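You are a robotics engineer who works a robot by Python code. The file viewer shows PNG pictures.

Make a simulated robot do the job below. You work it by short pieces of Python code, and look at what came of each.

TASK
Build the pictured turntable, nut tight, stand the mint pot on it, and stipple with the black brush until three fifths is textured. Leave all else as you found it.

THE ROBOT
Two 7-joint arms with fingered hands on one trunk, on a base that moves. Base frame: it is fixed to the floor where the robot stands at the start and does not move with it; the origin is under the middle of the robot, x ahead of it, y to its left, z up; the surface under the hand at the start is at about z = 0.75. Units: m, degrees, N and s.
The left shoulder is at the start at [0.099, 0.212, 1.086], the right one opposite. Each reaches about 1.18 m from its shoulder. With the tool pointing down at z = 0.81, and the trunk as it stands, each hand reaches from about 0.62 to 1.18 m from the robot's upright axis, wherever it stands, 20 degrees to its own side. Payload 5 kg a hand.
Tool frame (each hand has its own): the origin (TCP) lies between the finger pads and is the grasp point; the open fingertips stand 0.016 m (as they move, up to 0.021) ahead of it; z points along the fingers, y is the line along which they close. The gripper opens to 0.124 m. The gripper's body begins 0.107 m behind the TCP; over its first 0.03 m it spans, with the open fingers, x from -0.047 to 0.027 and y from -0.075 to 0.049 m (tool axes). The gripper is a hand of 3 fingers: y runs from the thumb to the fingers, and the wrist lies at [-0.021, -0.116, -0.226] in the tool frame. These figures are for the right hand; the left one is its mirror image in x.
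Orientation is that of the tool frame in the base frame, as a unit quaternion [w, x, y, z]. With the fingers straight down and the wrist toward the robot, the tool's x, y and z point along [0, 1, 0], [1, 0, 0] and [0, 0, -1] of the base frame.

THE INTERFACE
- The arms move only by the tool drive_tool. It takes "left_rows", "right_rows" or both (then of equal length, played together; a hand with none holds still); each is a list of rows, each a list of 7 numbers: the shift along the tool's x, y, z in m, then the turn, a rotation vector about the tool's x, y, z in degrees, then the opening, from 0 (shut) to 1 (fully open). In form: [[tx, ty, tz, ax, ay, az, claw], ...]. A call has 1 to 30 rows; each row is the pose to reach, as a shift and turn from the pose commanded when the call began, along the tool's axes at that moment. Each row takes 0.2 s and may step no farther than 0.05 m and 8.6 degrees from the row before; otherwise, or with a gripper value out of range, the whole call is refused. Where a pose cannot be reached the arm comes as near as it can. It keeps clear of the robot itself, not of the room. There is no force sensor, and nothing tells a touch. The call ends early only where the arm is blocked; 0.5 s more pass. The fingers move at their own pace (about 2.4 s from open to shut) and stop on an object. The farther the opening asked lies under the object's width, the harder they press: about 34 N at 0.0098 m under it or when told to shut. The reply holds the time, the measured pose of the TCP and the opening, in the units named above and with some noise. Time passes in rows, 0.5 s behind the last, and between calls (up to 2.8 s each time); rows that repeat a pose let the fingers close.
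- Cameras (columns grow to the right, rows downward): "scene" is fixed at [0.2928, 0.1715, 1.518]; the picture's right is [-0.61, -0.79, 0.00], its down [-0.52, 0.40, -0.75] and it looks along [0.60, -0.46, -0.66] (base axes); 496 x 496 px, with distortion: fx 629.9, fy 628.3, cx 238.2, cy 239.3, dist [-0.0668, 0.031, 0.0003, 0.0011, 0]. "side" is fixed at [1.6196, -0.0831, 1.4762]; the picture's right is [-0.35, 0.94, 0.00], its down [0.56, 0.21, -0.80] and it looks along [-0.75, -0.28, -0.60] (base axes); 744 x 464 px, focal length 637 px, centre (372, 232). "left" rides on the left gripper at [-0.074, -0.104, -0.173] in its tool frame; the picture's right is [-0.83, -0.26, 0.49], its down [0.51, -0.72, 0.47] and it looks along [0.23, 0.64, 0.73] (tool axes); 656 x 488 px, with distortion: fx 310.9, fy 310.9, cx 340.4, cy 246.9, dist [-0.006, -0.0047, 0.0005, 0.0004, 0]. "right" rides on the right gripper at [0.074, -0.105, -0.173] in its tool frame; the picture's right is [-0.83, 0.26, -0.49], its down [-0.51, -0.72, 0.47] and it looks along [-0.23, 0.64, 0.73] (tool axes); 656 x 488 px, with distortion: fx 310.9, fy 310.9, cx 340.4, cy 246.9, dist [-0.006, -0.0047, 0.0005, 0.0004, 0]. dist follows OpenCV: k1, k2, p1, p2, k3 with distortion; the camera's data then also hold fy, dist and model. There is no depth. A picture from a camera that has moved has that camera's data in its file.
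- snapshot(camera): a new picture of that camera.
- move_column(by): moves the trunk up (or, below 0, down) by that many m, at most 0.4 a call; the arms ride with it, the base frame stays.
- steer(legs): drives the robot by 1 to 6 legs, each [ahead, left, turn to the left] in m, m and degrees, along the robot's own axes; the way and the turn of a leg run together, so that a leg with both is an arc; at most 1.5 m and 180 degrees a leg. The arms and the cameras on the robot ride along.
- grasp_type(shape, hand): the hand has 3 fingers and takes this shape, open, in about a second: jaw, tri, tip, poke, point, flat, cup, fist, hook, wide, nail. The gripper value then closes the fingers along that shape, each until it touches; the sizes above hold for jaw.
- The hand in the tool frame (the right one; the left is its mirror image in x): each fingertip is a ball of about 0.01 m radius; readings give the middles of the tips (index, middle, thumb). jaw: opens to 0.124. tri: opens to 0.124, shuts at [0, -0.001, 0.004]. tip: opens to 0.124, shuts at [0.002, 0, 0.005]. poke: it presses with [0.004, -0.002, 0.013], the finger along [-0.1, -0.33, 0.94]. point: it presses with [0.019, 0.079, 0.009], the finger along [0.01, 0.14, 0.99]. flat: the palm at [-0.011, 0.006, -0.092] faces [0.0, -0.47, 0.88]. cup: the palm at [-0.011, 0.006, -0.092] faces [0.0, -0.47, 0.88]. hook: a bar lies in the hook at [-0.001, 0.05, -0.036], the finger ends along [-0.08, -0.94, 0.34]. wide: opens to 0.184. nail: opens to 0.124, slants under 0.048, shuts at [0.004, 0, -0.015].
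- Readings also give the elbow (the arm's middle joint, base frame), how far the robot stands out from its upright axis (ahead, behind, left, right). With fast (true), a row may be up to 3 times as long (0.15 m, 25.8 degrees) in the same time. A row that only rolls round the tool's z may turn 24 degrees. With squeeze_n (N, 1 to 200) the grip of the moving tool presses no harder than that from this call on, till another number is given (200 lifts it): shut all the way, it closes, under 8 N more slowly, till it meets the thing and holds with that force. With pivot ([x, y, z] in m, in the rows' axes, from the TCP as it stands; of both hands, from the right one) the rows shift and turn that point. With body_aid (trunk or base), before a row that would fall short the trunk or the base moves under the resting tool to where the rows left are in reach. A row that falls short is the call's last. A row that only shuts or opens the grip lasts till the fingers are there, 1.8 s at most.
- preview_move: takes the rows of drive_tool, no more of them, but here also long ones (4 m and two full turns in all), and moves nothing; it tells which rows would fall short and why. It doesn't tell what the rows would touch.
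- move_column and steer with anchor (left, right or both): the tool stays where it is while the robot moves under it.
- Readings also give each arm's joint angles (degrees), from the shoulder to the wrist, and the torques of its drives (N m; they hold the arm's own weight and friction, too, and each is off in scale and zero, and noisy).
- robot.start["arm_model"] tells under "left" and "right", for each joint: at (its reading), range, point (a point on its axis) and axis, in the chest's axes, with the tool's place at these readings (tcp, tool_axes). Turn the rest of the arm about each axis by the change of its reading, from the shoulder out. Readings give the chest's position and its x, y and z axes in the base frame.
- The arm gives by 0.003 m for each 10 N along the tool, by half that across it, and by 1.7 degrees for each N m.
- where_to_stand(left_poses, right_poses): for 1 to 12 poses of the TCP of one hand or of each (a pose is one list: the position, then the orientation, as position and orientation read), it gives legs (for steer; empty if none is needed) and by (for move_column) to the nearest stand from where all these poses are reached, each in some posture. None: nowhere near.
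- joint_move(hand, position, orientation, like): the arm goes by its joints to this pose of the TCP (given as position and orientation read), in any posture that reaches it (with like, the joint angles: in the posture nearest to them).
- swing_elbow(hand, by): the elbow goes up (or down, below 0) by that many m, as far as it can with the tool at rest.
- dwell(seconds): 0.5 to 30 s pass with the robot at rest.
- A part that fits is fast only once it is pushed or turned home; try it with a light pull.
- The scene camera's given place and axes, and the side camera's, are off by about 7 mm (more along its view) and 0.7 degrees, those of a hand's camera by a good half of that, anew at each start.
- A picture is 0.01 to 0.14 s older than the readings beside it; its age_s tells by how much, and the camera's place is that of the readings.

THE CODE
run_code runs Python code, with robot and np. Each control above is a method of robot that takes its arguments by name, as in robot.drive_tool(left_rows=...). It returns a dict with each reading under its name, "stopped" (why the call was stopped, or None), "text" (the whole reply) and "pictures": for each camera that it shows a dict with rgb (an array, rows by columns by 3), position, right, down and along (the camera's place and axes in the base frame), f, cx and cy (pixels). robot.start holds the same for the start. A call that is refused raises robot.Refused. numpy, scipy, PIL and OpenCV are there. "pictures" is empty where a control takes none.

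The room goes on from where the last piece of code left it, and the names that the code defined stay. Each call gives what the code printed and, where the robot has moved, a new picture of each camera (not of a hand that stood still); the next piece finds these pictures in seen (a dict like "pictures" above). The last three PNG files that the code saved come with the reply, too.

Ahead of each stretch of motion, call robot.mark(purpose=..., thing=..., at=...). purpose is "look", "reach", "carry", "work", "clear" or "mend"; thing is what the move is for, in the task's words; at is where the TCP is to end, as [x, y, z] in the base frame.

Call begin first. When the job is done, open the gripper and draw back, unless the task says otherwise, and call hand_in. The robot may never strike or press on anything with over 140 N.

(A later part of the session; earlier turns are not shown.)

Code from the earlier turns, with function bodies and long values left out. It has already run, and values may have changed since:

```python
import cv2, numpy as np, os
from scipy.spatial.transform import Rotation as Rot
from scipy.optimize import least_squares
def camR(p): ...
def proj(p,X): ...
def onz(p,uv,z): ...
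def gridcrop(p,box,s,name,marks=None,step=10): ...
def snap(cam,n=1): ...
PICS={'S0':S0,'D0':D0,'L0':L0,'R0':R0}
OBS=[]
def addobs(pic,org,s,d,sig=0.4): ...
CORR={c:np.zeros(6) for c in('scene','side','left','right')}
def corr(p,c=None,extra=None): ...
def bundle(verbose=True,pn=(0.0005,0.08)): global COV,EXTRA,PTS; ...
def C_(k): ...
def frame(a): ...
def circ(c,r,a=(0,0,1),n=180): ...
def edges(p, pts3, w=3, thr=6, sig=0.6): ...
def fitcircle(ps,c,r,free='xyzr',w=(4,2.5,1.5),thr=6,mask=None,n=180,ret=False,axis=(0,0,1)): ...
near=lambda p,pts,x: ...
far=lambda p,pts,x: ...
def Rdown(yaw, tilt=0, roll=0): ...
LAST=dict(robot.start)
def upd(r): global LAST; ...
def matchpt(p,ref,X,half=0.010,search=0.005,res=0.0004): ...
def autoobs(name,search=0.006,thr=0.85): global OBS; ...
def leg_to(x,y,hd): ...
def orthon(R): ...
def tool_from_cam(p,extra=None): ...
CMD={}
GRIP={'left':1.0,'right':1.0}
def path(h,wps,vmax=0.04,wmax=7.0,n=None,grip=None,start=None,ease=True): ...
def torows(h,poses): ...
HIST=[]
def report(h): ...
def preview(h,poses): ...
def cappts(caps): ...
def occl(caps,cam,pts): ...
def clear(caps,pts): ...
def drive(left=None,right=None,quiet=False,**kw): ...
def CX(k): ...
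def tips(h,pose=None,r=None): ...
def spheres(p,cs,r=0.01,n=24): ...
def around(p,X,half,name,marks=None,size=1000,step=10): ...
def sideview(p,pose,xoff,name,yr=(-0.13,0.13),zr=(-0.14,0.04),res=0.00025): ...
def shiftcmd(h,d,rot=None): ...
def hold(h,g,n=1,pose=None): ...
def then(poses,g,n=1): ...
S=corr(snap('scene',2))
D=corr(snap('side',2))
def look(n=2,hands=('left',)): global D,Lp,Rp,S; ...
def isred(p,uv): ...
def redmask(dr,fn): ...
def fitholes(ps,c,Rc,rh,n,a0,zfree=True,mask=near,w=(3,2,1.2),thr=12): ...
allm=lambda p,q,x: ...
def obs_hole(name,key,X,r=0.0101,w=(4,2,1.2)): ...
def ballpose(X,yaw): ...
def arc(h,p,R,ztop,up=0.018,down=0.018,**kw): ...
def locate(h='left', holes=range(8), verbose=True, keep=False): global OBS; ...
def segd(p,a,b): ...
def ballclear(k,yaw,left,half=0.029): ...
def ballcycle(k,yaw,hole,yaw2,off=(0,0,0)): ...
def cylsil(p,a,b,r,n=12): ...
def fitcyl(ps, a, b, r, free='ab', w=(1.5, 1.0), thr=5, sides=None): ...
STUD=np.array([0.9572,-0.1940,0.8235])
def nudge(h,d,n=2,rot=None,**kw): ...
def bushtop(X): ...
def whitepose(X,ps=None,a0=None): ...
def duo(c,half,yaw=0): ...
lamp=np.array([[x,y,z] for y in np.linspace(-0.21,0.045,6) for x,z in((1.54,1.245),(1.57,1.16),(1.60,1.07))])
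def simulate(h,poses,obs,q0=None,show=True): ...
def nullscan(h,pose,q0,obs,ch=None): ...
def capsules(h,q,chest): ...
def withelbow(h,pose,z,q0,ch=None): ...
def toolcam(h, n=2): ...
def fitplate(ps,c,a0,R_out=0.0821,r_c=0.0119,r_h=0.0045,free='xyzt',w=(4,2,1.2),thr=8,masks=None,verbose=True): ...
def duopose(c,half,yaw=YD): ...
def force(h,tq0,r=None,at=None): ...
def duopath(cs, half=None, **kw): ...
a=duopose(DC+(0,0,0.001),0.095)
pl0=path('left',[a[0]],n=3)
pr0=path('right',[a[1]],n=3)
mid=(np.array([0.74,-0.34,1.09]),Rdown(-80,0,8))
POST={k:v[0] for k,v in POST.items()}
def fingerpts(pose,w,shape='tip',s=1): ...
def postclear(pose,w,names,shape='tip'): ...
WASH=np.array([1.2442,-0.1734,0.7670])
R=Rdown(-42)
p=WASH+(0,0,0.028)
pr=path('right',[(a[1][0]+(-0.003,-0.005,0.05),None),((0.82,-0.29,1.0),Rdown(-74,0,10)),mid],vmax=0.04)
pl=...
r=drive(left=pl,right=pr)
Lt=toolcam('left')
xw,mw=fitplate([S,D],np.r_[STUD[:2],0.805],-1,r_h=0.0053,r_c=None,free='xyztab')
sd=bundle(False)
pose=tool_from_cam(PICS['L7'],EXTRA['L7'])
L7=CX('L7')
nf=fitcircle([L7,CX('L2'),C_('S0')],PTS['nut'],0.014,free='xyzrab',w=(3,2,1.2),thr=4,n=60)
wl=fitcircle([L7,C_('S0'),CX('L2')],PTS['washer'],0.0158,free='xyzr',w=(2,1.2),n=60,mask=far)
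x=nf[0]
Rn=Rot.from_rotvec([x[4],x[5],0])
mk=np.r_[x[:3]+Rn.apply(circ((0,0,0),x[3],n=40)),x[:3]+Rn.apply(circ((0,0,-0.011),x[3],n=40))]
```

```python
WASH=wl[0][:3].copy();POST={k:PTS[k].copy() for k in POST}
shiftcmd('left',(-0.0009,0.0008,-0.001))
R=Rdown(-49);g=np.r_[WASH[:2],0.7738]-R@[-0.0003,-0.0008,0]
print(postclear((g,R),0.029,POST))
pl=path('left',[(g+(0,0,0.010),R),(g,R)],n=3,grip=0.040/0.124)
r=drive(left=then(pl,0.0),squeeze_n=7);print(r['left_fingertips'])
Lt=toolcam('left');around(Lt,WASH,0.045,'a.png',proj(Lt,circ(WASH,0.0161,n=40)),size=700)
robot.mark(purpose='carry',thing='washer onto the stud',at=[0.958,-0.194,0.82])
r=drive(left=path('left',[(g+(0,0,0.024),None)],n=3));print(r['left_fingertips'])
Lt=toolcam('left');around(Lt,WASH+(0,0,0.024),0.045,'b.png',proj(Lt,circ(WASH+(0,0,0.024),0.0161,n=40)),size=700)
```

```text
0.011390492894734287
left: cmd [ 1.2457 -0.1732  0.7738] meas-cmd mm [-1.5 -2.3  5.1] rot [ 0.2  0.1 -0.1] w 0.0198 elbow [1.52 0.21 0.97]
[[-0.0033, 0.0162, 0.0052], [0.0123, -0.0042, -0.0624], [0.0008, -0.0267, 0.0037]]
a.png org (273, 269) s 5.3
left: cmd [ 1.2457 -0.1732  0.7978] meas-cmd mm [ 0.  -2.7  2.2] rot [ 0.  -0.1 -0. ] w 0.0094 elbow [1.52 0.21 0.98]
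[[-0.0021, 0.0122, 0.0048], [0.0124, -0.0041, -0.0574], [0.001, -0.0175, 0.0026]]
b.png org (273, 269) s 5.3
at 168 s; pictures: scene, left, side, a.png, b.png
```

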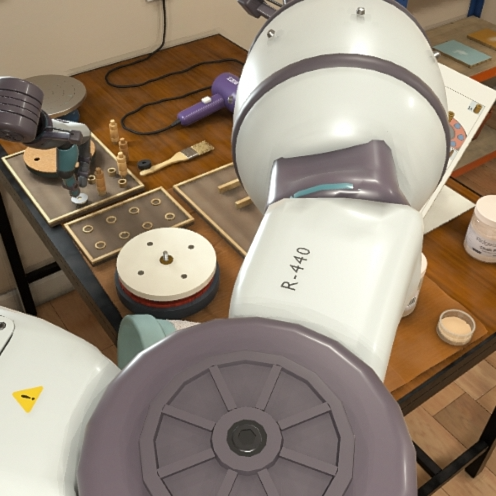

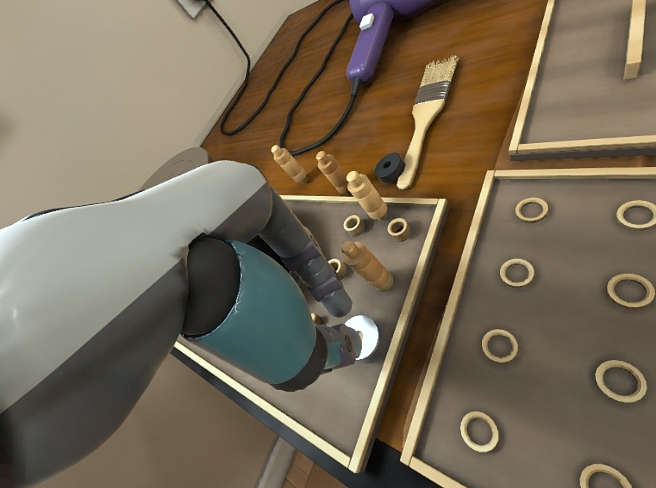

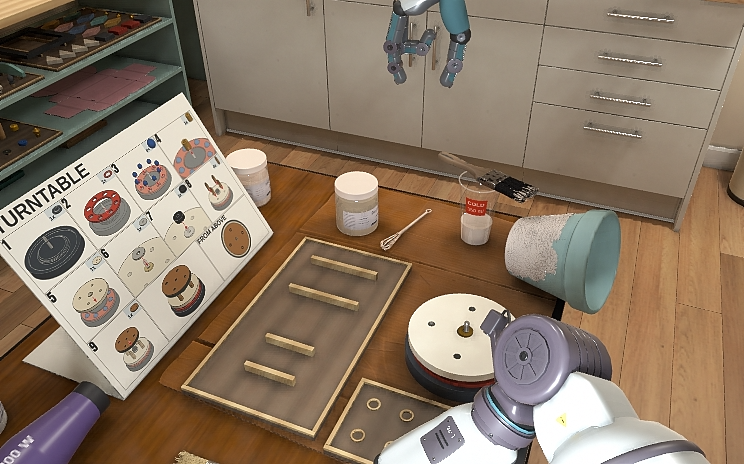

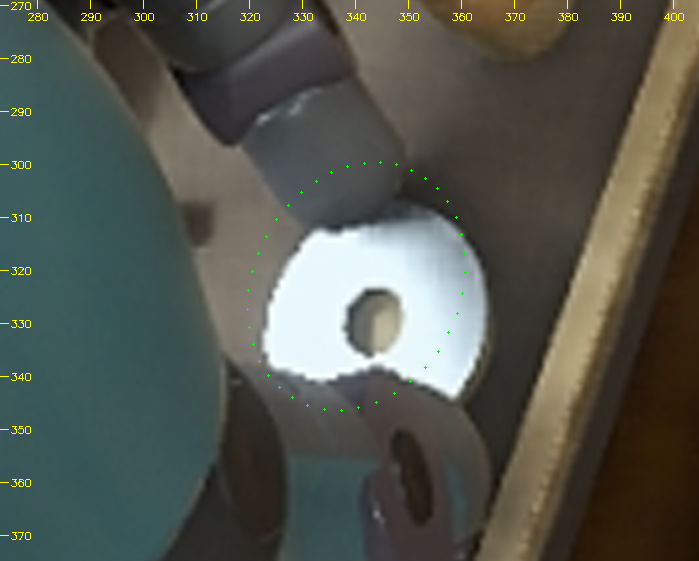

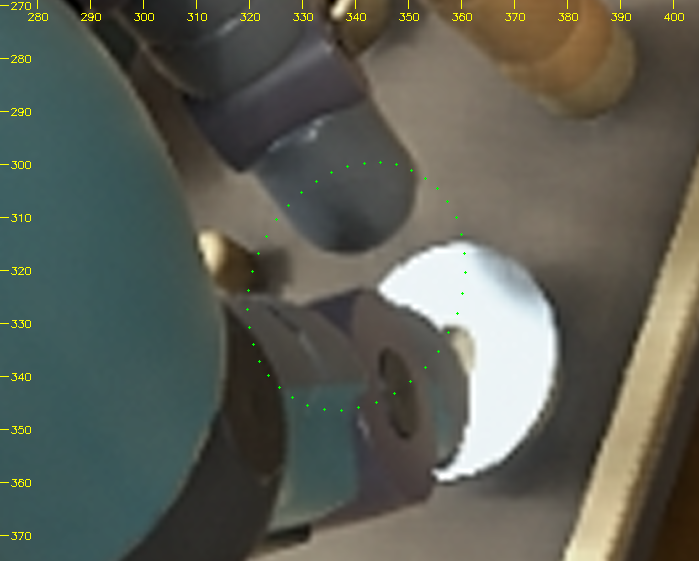

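```python
robot.mark(purpose='mend',thing='washer, grip anew with the nails',at=[float(a) for a in WASH])
r=upd(robot.grasp_type(shape='nail',hand='left'));GRIP['left']=1.0;print(r['left_fingertips'],r['left_width'])
r=drive(left=hold('left',0.043/0.124));print(r['left_fingertips'])
look(2);Lt=toolcam('left');T=tips('left')
sideview(S,CMD['left'],0,'a.png',yr=(-0.09,0.09),zr=(-0.11,0.05),res=0.0002)
around(Lt,CMD['left'][0],0.06,'b.png',spheres(Lt,T),size=900)
mm=[]
for hh,c,r_ in HIST[-1:]: print(r_['left_position'],tool_from_cam(snap('left'))[0],c[0])
```

```text
[[-0.0004, 0.0687, 0.0037], [0.0124, -0.0041, -0.0574], [-0.0013, -0.0693, 0.003]] 0.1118
left: cmd [ 1.2457 -0.1732  0.7978] meas-cmd mm [ 0.  -2.6  1.9] rot [ 0.1 -0.1 -0. ] w 0.043 elbow [1.52 0.21 0.98]
[[-0.0032, 0.0312, -0.0145], [0.0124, -0.0041, -0.0574], [-0.0021, -0.0321, -0.0165]]
b.png org (244, 246) s 5.0
[1.2457, -0.1758, 0.7997] [ 1.2444 -0.1738  0.7988] [ 1.2457 -0.1732  0.7978]
at 171 s; pictures: scene, left, side, a.png, b.png
```

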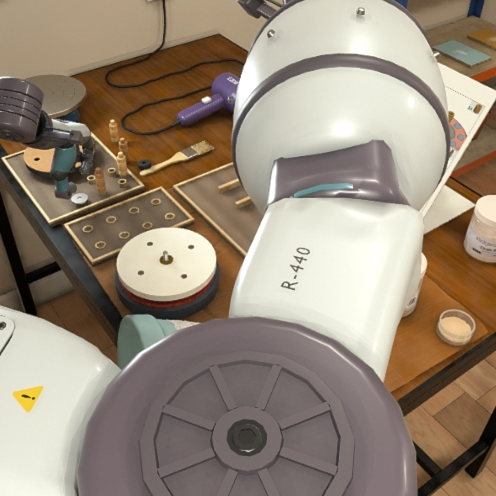

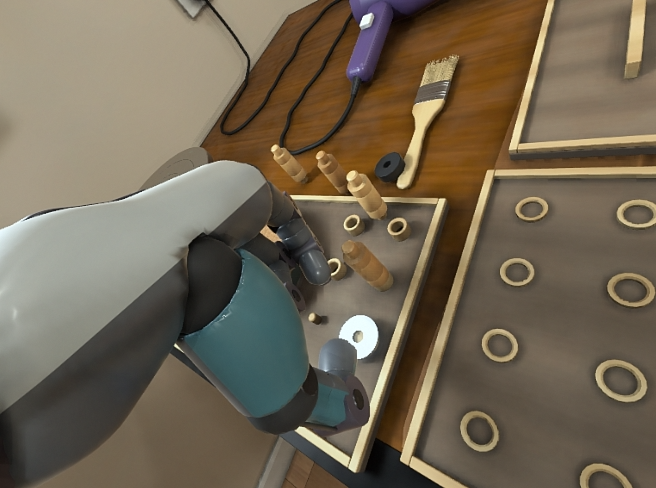

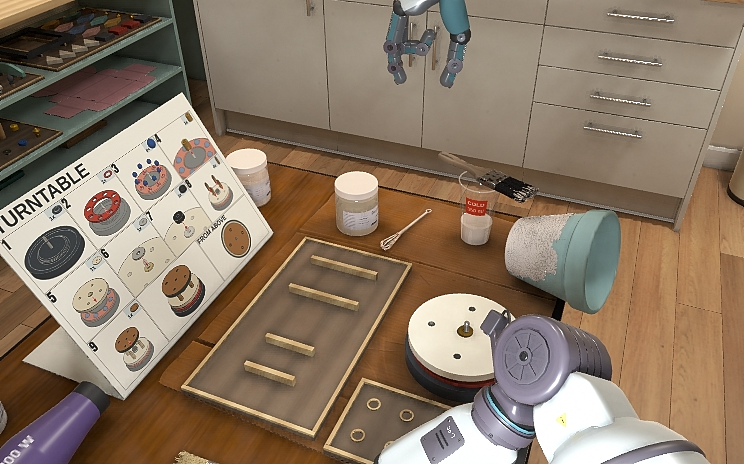

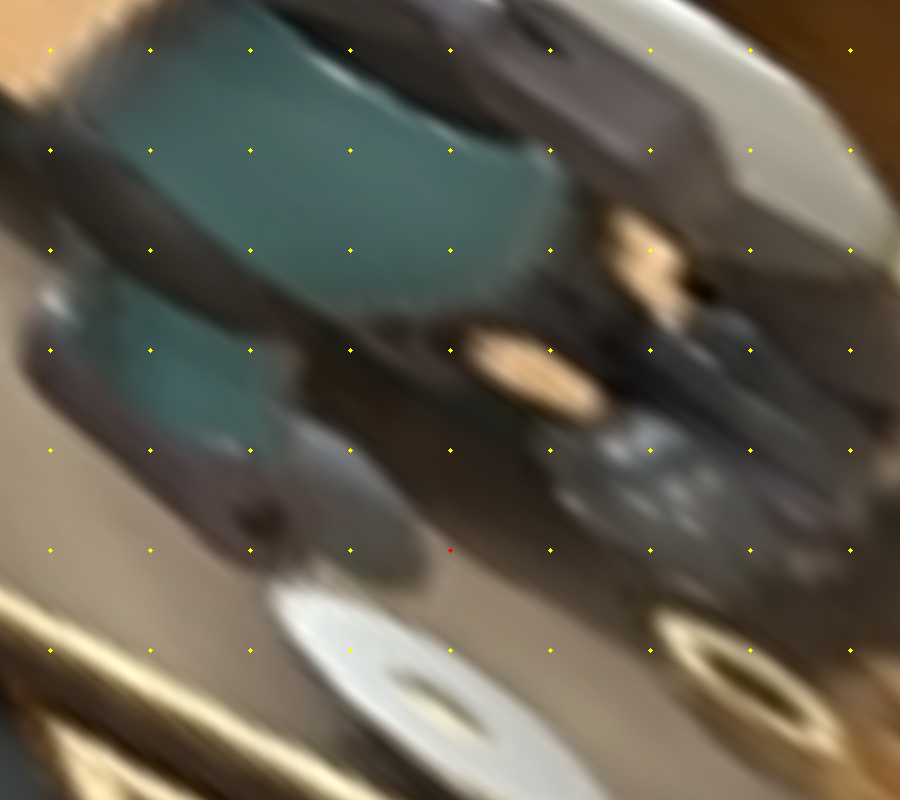

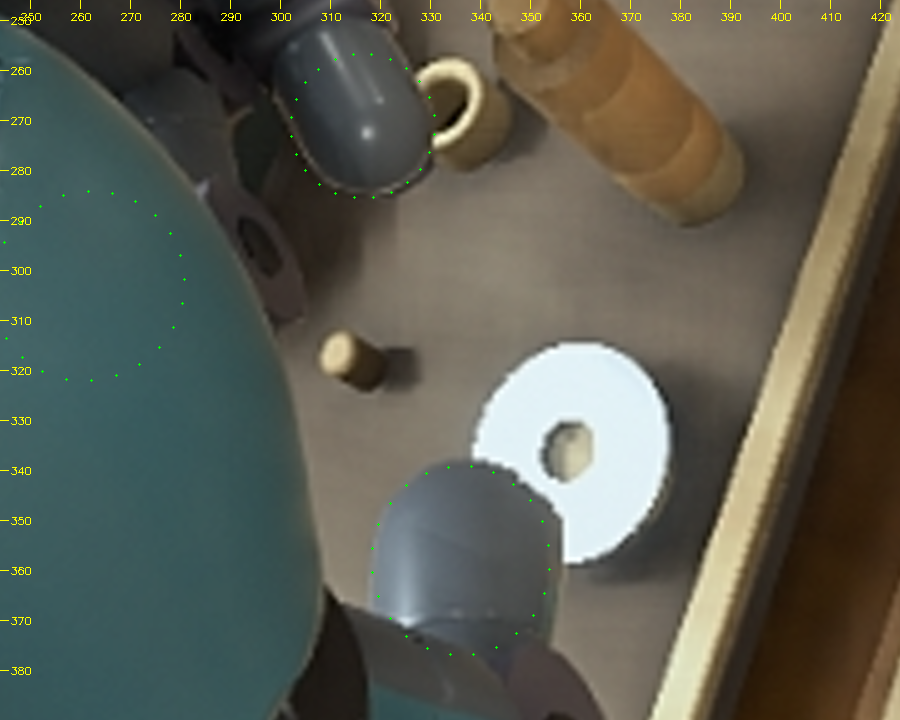

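```python
def handoffset(h,marks,n=2,verbose=True):
    # marks: list of (centre, radius, mask); returns true TCP minus commanded, from edges of known circles
    p=toolcam(h,n);e=np.zeros(6);R=camR(p)
    def cam(e): return corr(p,np.r_[R@e[:3],R@e[3:]])
    for ww in(4,2,1.2):
        q=cam(e);E=[]
        for c,r,m in marks:
            P_=circ(c,r,n=int(np.clip(r*3000,20,120)));w_=min(ww,0.35*np.ptp(proj(q,P_),axis=0).min()) if ww>1.5 else ww
            ed,nn,ok=edges(q,P_,max(w_,1.0),8)
            if m is not None: ok&=m(q,P_,np.r_[c,r])
            E.append((P_,ed,nn,ok))
        f=lambda e:np.r_[np.concatenate([((proj(cam(e),P_)-ed)*nn).sum(1)[ok] for P_,ed,nn,ok in E]),e[:3]/0.004,e[3:]/np.radians(0.15)]
        s=least_squares(f,e,loss='cauchy',f_scale=0.5,x_scale=1e-3);e=s.x
    d=e[:3]+np.cross(e[3:],CMD[h][0]-p['position'])
    if verbose: print('offset mm',(d*1e3).round(2),'rot',np.degrees(e[3:]).round(2),len(s.fun),'med %.2f'%np.median(np.abs(s.fun)))
    return d,cam(e)
cups=[(PTS[k],0.0075,far) for k in('cup2','cup3')]
print([fitcircle([CX('L7')],PTS[k],0.0075,free='r',w=(2,1.2),n=40,mask=far) for k in('cup2','cup3')],fitcircle([CX('L7')],PTS['P2']-(0,0,0.009),0.009,free='r',w=(2,1.2),n=40,mask=far))
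d,Lq=handoffset('left',cups+[(WASH,0.0161,far),(PTS['pin'],0.003,far),(PTS['P2'],0.004,far),(PTS['P4'],0.004,far)])
print(fitcircle([Lq],WASH,0.0161,free='xy',w=(2,1.2),n=60,mask=far)[0][:3]-WASH)
around(Lq,(1.26,-0.22,0.77),0.09,'a.png',proj(Lq,np.concatenate([circ(c,r,n=24) for c,r,m in cups+[(WASH,0.0161,0),(PTS['pin'],0.003,0),(PTS['P2'],0.004,0),(PTS['P1'],0.004,0)]])))
```

```text
[(array([ 1.289 , -0.2666,  0.7669,  0.0057]), (20, 0.22)), (array([ 1.2411, -0.2647,  0.7679,  0.0088]), (20, 0.19))] (array([ 1.2659, -0.2807,  0.8072,  0.0092]), (14, 0.11))
offset mm [-0.85  0.42  1.16] rot [ 0.2   0.01 -0.28] 59 med 0.18
[-0.0022  0.0008  0.    ]
a.png org (247, 181) s 4.5
at 171 s; pictures: a.png
```

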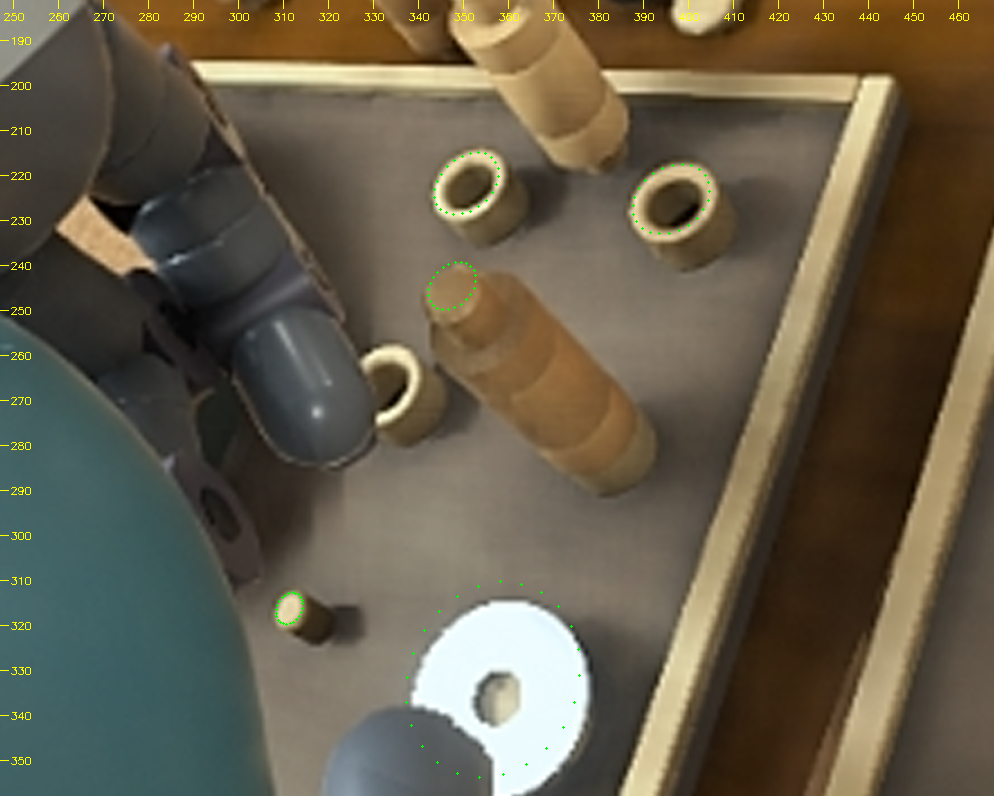

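```python
look(3,())
for k in('ct2','ct3','washer','pin','cup3','cup2','H4'):
    o=[o for o in OBS if o[0]=='S0' and o[1]==k][0];ref=C_('S0');X=onz(ref,o[2],PTS[k][2]);Y,sc=matchpt(S,ref,X,search=0.007,half=0.012);print(k,None if Y is None else np.round((Y-X)*1e3,1),round(sc,2))
around(C_('S0'),WASH,0.05,'a.png',size=700);around(S,WASH,0.05,'b.png',size=700)
Lt=toolcam('left',3)
for q in (Lt,Lq):
    c=onz(q,(357.6,336.0),WASH[2]);print(c,fitcircle([q],c,0.0161,free='xyz',w=(2,1.2),n=60),fitcircle([q],c,0.0045,free='xy',w=(1.5,1.2),n=30))
around(Lt,WASH,0.03,'c.png',size=700)
```

```text
ct2 [ 0.2 -0.9  0. ] 0.99
ct3 [ 0.3 -0.8  0. ] 1.0
washer [-1.8  1.6  0. ] 0.98
pin None 0
cup3 [ 0.1 -0.6  0. ] 0.97
cup2 [ 0.  -0.6  0. ] 0.97
H4 None 0
a.png org (53, 176) s 13.6
b.png org (53, 176) s 13.6
[ 1.2424 -0.1703  0.7677] (array([ 1.2429, -0.1703,  0.7671,  0.0161]), (47, 0.07)) (array([ 1.2425, -0.1702,  0.7677,  0.0045]), (30, 0.15))
[ 1.2422 -0.1699  0.7677] (array([ 1.2422, -0.1698,  0.768 ,  0.0161]), (47, 0.06)) (array([ 1.2424, -0.1697,  0.7677,  0.0045]), (30, 0.14))
c.png org (315, 299) s 8.6
at 171 s; pictures: a.png, b.png, c.png
```

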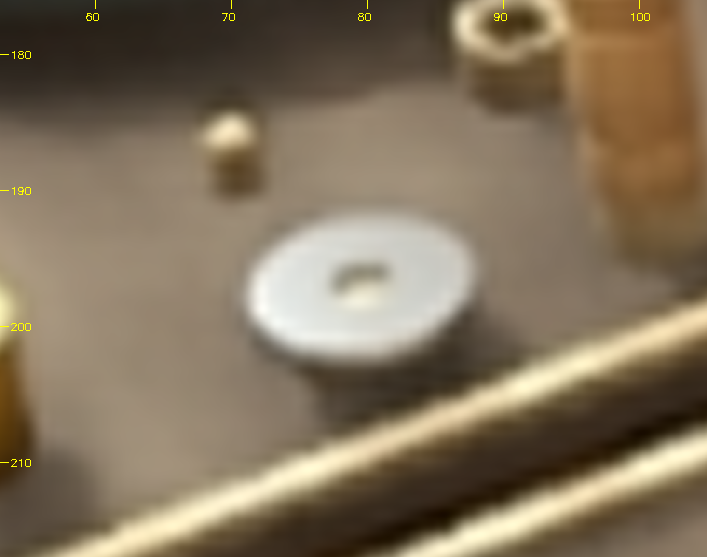

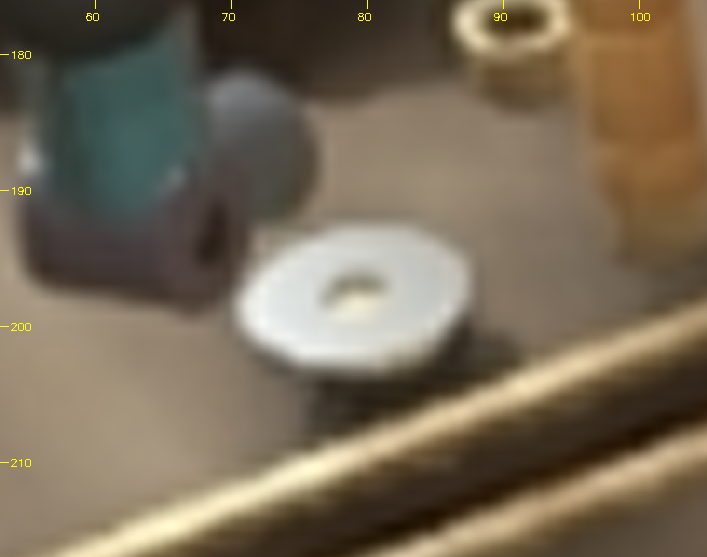

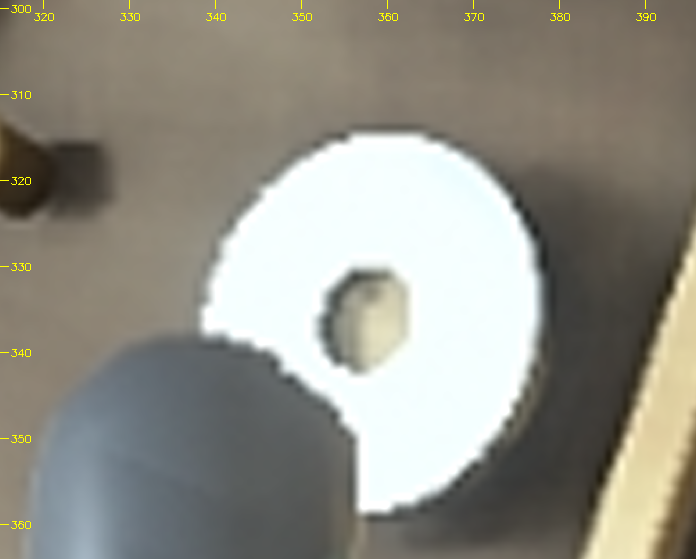

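```python
WC=np.array([1.2429,-0.1703,0.7669]);R=Rdown(-58);NM=np.array([-0.003,-0.0005,-0.0155])
g=WC+(0,0,0.0035)-R@NM;print(g)
tq0=np.array(LAST['left_joint torques'])
r=drive(left=path('left',[(g+(0,0,0.015),R),(g,R)],n=5));print(force('left',tq0).round(1),r['left_fingertips'])
Lt=toolcam('left');print(fitcircle([Lt],WC,0.0161,free='xyz',w=(3,2,1.2),n=60)[0][:3]-WC);around(Lt,WC,0.045,'a.png',proj(Lt,circ(WC,0.0161,n=40)),size=700)
r=drive(left=hold('left',0.0),squeeze_n=5);print(force('left',tq0).round(1),r['left_fingertips'])
Lt=toolcam('left');around(Lt,WC,0.045,'b.png',proj(Lt,circ(WC,0.0161,n=40)),size=700)
```

```text
[ 1.2457 -0.1691  0.7549]
left: cmd [ 1.2457 -0.1691  0.7549] meas-cmd mm [-0.2 -2.7  0.2] rot [ 0.   0.  -0.1] w 0.0427 elbow [1.54 0.23 0.98]
[ 0.9  0.4 -1.8] [[-0.0032, 0.0312, -0.0145], [0.0122, -0.0039, -0.056], [-0.0021, -0.0321, -0.0165]]
[ 0.0009 -0.0005 -0.0018]
a.png org (257, 254) s 4.9
left: cmd [ 1.2457 -0.1691  0.7549] meas-cmd mm [ 0.2 -3.1 -0.3] rot [-0.2 -0.2 -0.1] w 0.0263 elbow [1.54 0.23 0.98]
[-0.9  2.1 -0.5] [[-0.0054, 0.023, -0.0152], [0.0129, -0.004, -0.0633], [-0.0031, -0.025, -0.0164]]
b.png org (257, 254) s 4.9
at 174 s; pictures: scene, left, side, a.png, b.png
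```

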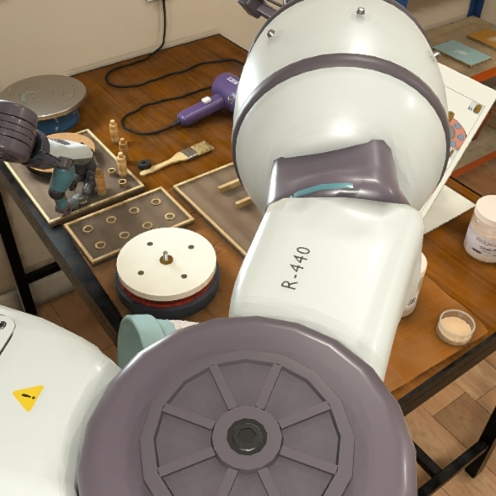

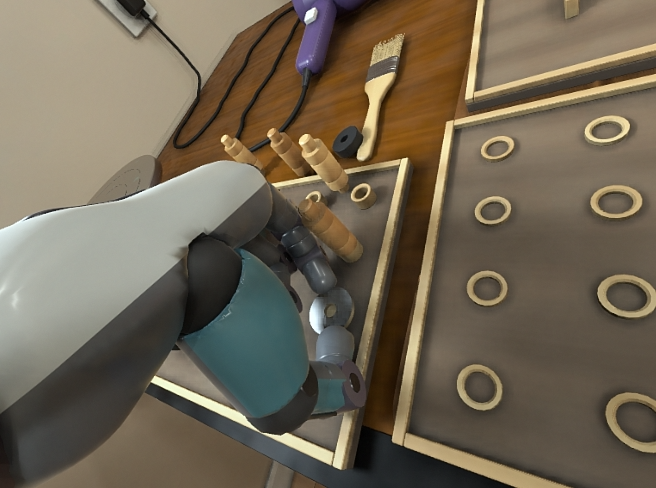

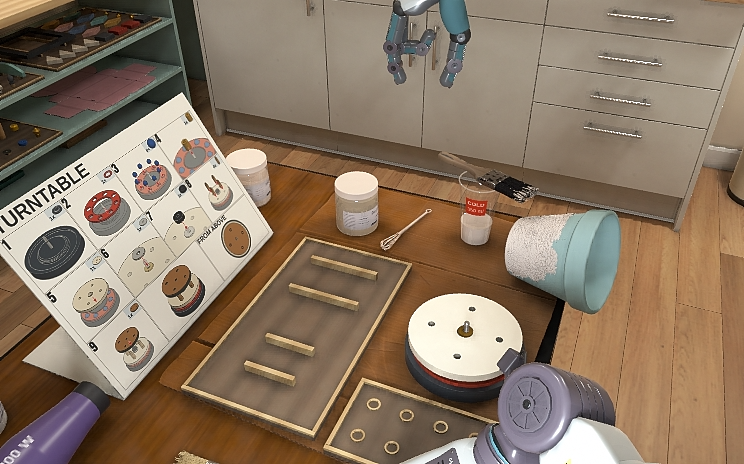

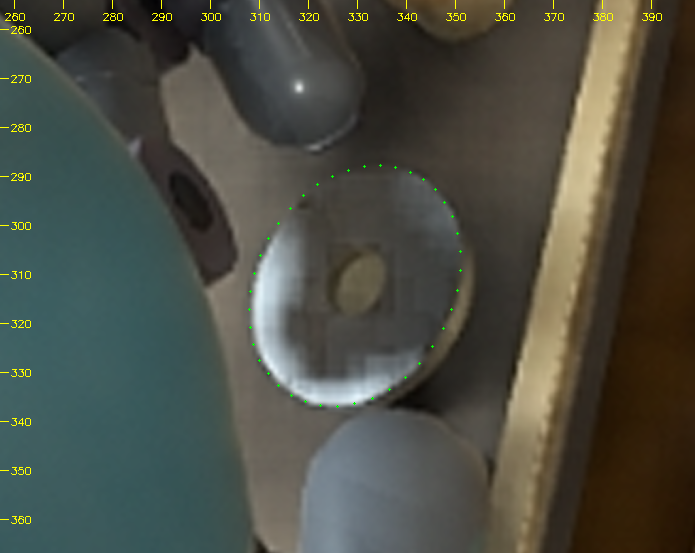

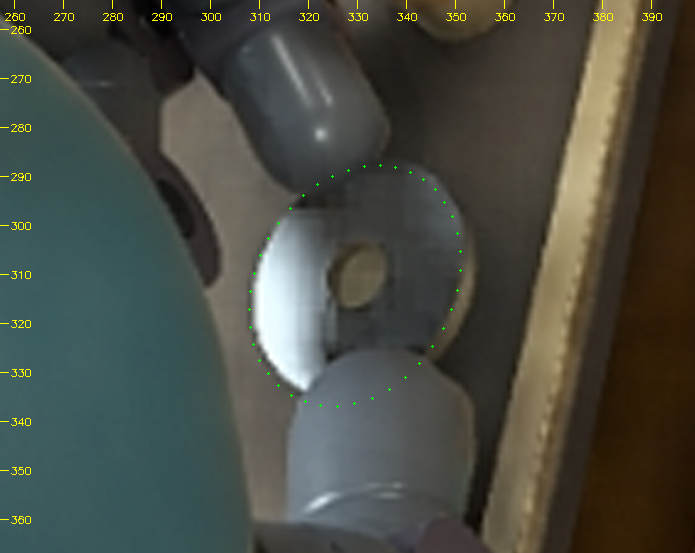

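```python
robot.mark(purpose='carry',thing='washer onto the stud',at=[0.958,-0.194,0.80])
r=drive(left=path('left',[(g+(0,0,0.024),None)],n=3,ease=False));print(r['left_fingertips'])
Lt=toolcam('left');c=WC+(0,0,0.024)
wf=fitcircle([Lt],c,0.0161,free='xyz',w=(3,2,1.2),n=60);print(wf[0][:3]-c,wf[1]);around(Lt,c,0.045,'a.png',proj(Lt,circ(wf[0][:3],0.0161,n=40)),size=700)
```

```text
left: cmd [ 1.2457 -0.1691  0.7789] meas-cmd mm [-0.8 -2.4  0.8] rot [-0.3 -0.2 -0.1] w 0.0227 elbow [1.54 0.23 0.99]
[[-0.0051, 0.02, -0.0158], [0.0136, -0.0031, -0.0689], [-0.0025, -0.0245, -0.0163]]
[ 0.0037 -0.0022 -0.0085] (30, 0.18)
a.png org (257, 254) s 4.9
at 175 s; pictures: scene, left, side, a.png
```

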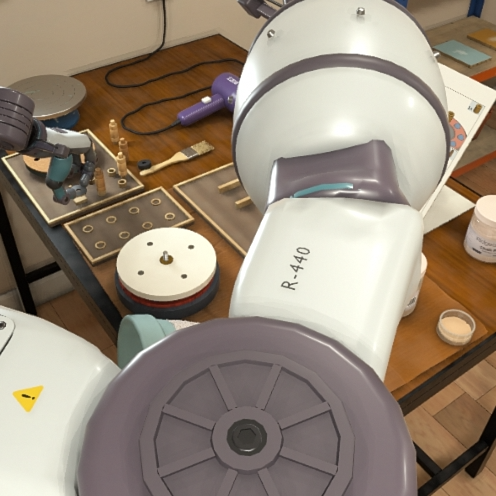

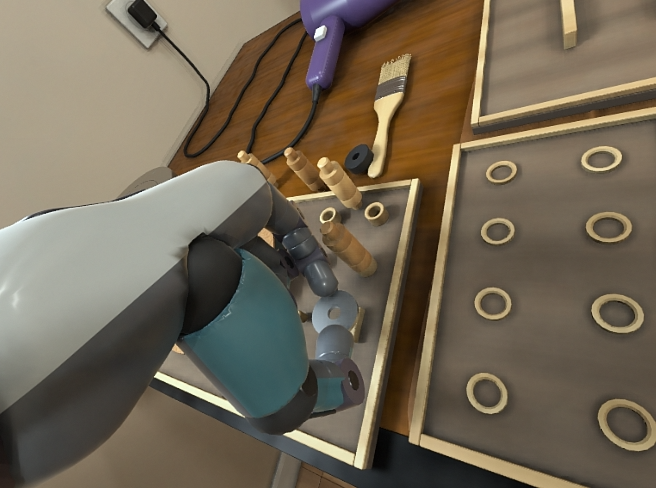

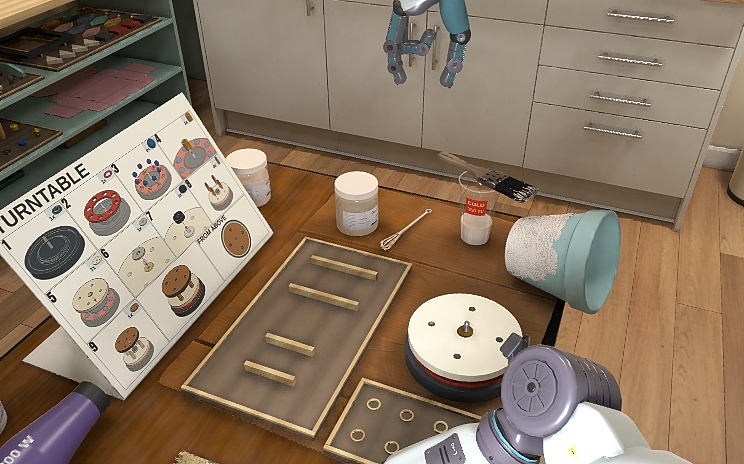

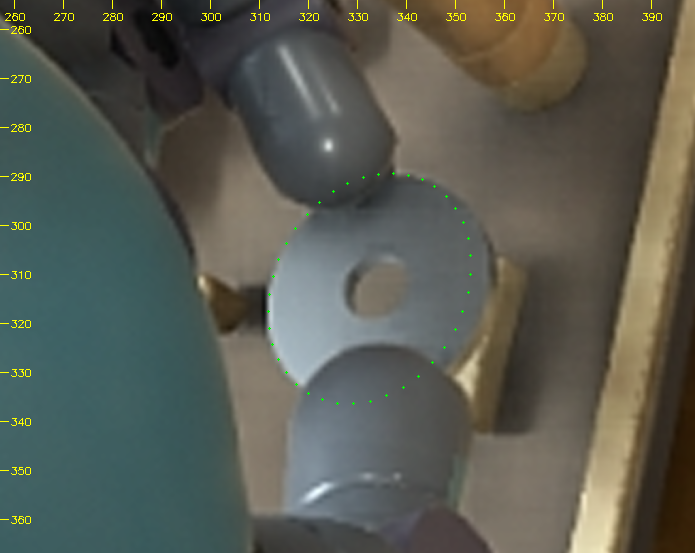

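```python
def fitring(ps,c,n0,radii,w=(3,2,1.2),thr=5,masks=None,prior=None,verbose=True):
    # radii: list of (r, offset along the axis); returns centre and axis
    u,v,a0=frame(n0);x=np.r_[c,0,0].astype(float)
    def ax(x): a=a0+x[3]*u+x[4]*v;return a/np.linalg.norm(a)
    def curves(x):
        a=ax(x);uu=u-a*(u@a);uu/=np.linalg.norm(uu);vv=np.cross(a,uu)
        return [x[:3]+o*a+r*(np.cos(t)[:,None]*uu+np.sin(t)[:,None]*vv) for r,o in radii for t in [np.linspace(0,2*np.pi,int(np.clip(r*4000,24,150)),endpoint=False)]]
    for ww in w:
        E=[[edges(p,P_,max(1.0,min(ww,0.3*np.ptp(proj(p,P_),axis=0).min())),thr) for P_ in curves(x)] for p in ps]
        if masks: E=[[(e,n,ok&masks(p,j,P_,x[:3],ax(x))) for j,(P_,(e,n,ok)) in enumerate(zip(curves(x),Ep))] for p,Ep in zip(ps,E)]
        f=lambda y:np.concatenate([((proj(p,P_)-e)*n).sum(1)[ok] for p,Ep in zip(ps,E) for P_,(e,n,ok) in zip(curves(y),Ep)]+([] if prior is None else [prior(y[:3],ax(y))]))
        s=least_squares(f,x,loss='cauchy',f_scale=0.3,x_scale=np.r_[[1e-3]*3,0.05,0.05]);x=s.x
    if verbose: print('centre',x[:3],'axis',ax(x),'tilt %.1f'%np.degrees(np.arccos(abs(ax(x)[2]))),len(s.fun),'med %.2f'%np.median(np.abs(s.fun)))
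    return x[:3],ax(x),np.concatenate(curves(x))
Lt=toolcam('left',3);look(3,())
P0,R0=CMD['left']
c=onz(Lt,(334.2,312.5),0.7875)
for tl in(0.15,0.35):
    cw,aw,mk=fitring([Lt],c,np.array([0,0,1.])-tl*R0[:,0],[(0.016,0),(0.0045,0)]);print('in hand',R0.T@(cw-P0),R0.T@aw)
around(Lt,c,0.03,'a.png',proj(Lt,mk),size=700);around(S,c,0.04,'b.png',proj(S,mk),size=700)
```

```text
centre [ 1.2423 -0.1713  0.7862] axis [-0.1184 -0.0854  0.9893] tilt 8.4 69 med 0.15
in hand [-0.004   0.0001 -0.0073] [-0.1457  0.0097 -0.9893]
centre [ 1.2409 -0.1708  0.7871] axis [-0.1892 -0.0794  0.9787] tilt 11.8 65 med 0.25
in hand [-0.0049 -0.0012 -0.0082] [-0.2026 -0.0329 -0.9787]
a.png org (287, 275) s 7.5
b.png org (56, 173) s 16.8
at 175 s; pictures: a.png, b.png
```

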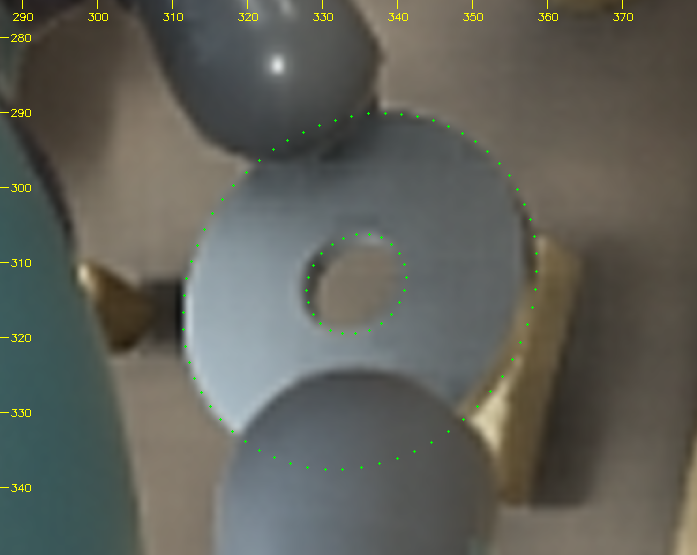

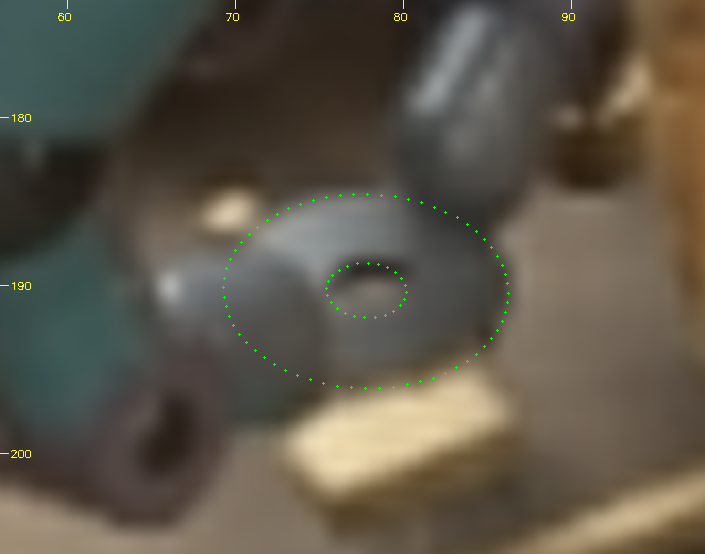

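```python
xw,mw=fitplate([S,D],np.r_[0.9585,-0.1955,0.8047],1.9,r_h=0.0053,r_c=None,free='xyzt')
st=fitcyl([S,D],np.r_[STUD[:2]+0.0005,0.809],np.r_[STUD[:2]+0.0005,0.820],0.004,free='a');print(st)
bs=fitcircle([S,D],np.r_[STUD[:2],0.7765],0.088,free='xyz',w=(2,1.2),mask=near);print(bs)
around(S,STUD,0.025,'a.png',proj(S,circ(np.r_[bs[0][:2],0.8235],0.003,n=20)),size=600,step=5);around(D,STUD,0.025,'b.png',proj(D,circ(np.r_[bs[0][:2],0.8235],0.003,n=20)),size=600,step=5)
STUD=np.r_[bs[0][:2],0.8237]
WIN=np.array([-0.0043,-0.0003,-0.0076])
R=Rdown(-88,0,-8.5);p=STUD+(0,0,0.008)-R@WIN
p0,R0=CMD['left']
pl=path('left',[(p0+(0,0.002,0.03),None),((1.19,-0.165,0.845),Rdown(-62,0,-1.5)),((1.02,-0.19,0.848),Rdown(-84,0,-7.5)),(p+(0,0,0.012),R),(p,R)],vmax=0.028)
r=drive(left=pl);print(r['left_fingertips'])
look(3,());Lt=toolcam('left',3)
P0,R0=CMD['left'];cw,aw,mk=fitring([Lt],P0+R0@WIN,[0,0,1.],[(0.016,0),(0.0045,0)]);print('in hand',R0.T@(cw-P0))
around(Lt,cw,0.03,'c.png',proj(Lt,mk),size=700)
around(S,cw,0.03,'a.png',proj(S,mk),size=700,step=5);around(D,cw,0.03,'b.png',proj(D,mk),size=700,step=5)
```

```text
plate [ 0.9585 -0.1954  0.8048] ang [1.93 0.   0.  ] 287 med 0.16
((array([ 0.9585, -0.1939,  0.809 ]), array([ 0.9585, -0.1939,  0.82  ])), (27, 0.18))
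(array([ 0.9576, -0.1941,  0.7767,  0.088 ]), (119, 0.13))
a.png org (149, 239) s 19.6
b.png org (449, 307) s 17.2
left: cmd [ 0.9607 -0.1942  0.8235] meas-cmd mm [ 1.2 -1.1 -0.2] rot [0.1 0.2 0.3] w 0.0227 elbow [1.4  0.11 0.93]
[[-0.0051, 0.02, -0.0158], [0.0136, -0.0031, -0.0689], [-0.0025, -0.0239, -0.0178]]
centre [ 0.9576 -0.1943  0.8313] axis [-0.0098 -0.0156  0.9998] tilt 1.1 55 med 0.13
in hand [-0.0042 -0.0001 -0.0072]
c.png org (287, 275) s 7.6
a.png org (146, 233) s 18.9
b.png org (445, 300) s 16.7
at 179 s; pictures: scene, left, side, c.png, a.png, b.png
```

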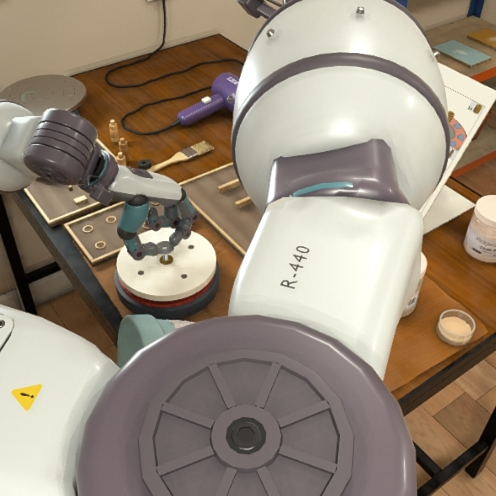

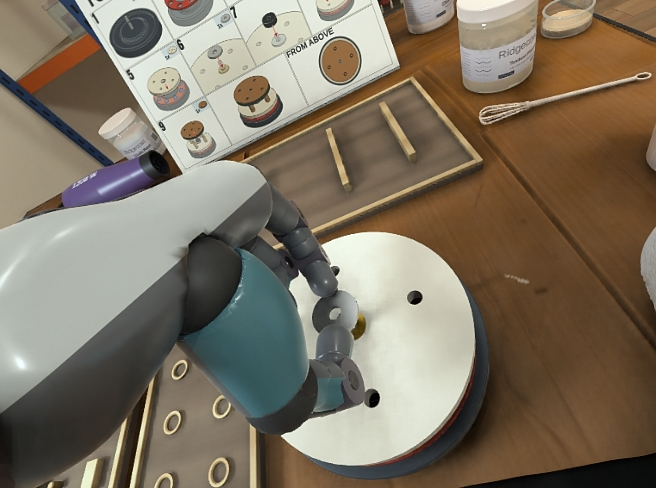

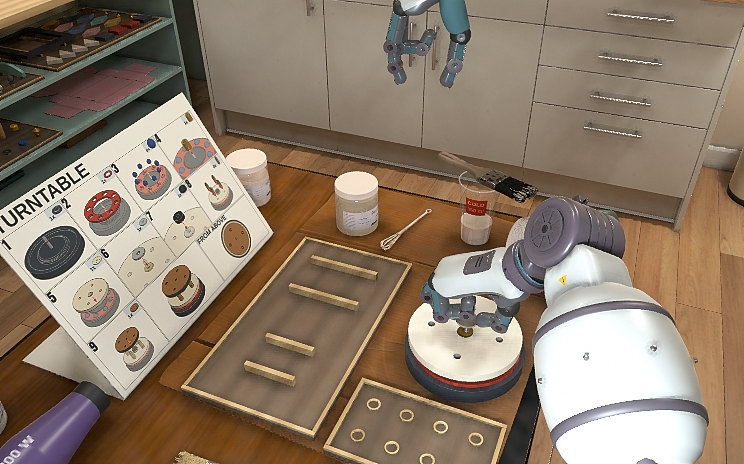

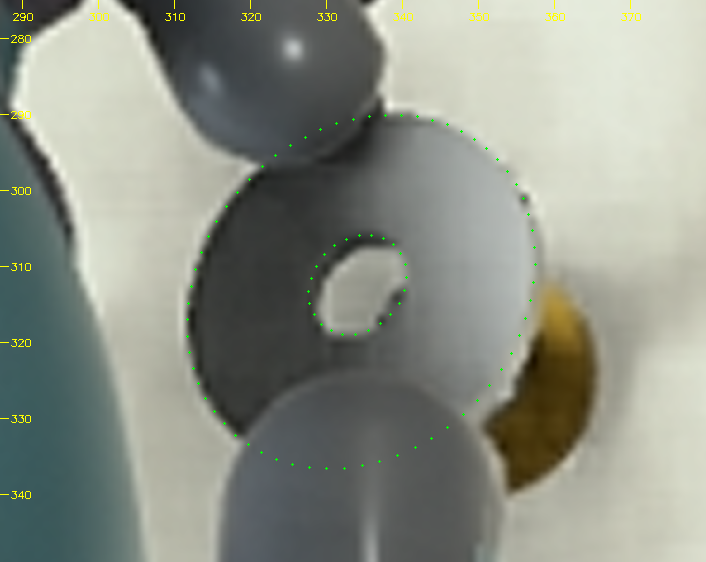

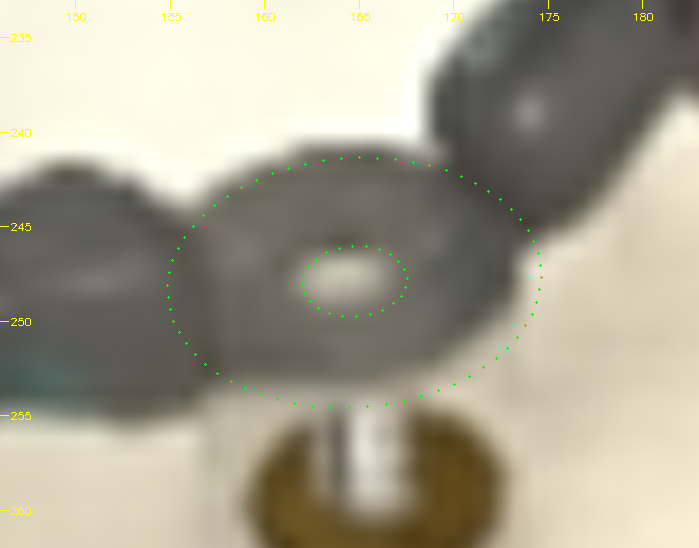

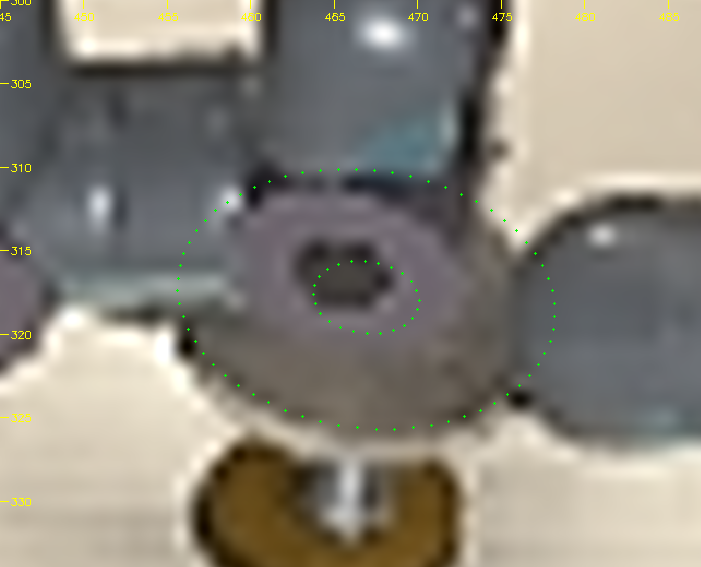

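```python
import inspect
look(4,('left',))
Lt=toolcam('left',3)
P0,R0=CMD['left']
Wc=P0+R0@np.array([-0.0042,-0.0001,-0.0072]);print(Wc)
stud=np.array([0.9576,-0.1941,0.8237])
def mk(p): return np.vstack([proj(p,circ(Wc,0.016,(0,0,1),n=40)),proj(p,circ(Wc,0.0045,(0,0,1),n=16)),proj(p,circ(stud,0.004,(0,0,1),n=8))])
around(S,Wc,0.045,'a.png',mk(S));around(D,Wc,0.045,'b.png',mk(D));around(Lt,Wc,0.045,'c.png',mk(Lt))
```

```text
[ 0.9576 -0.1943  0.8313]
a.png org (136, 225) s 18.0
b.png org (435, 292) s 15.9
c.png org (264, 256) s 7.2
at 179 s; pictures: a.png, b.png, c.png
```

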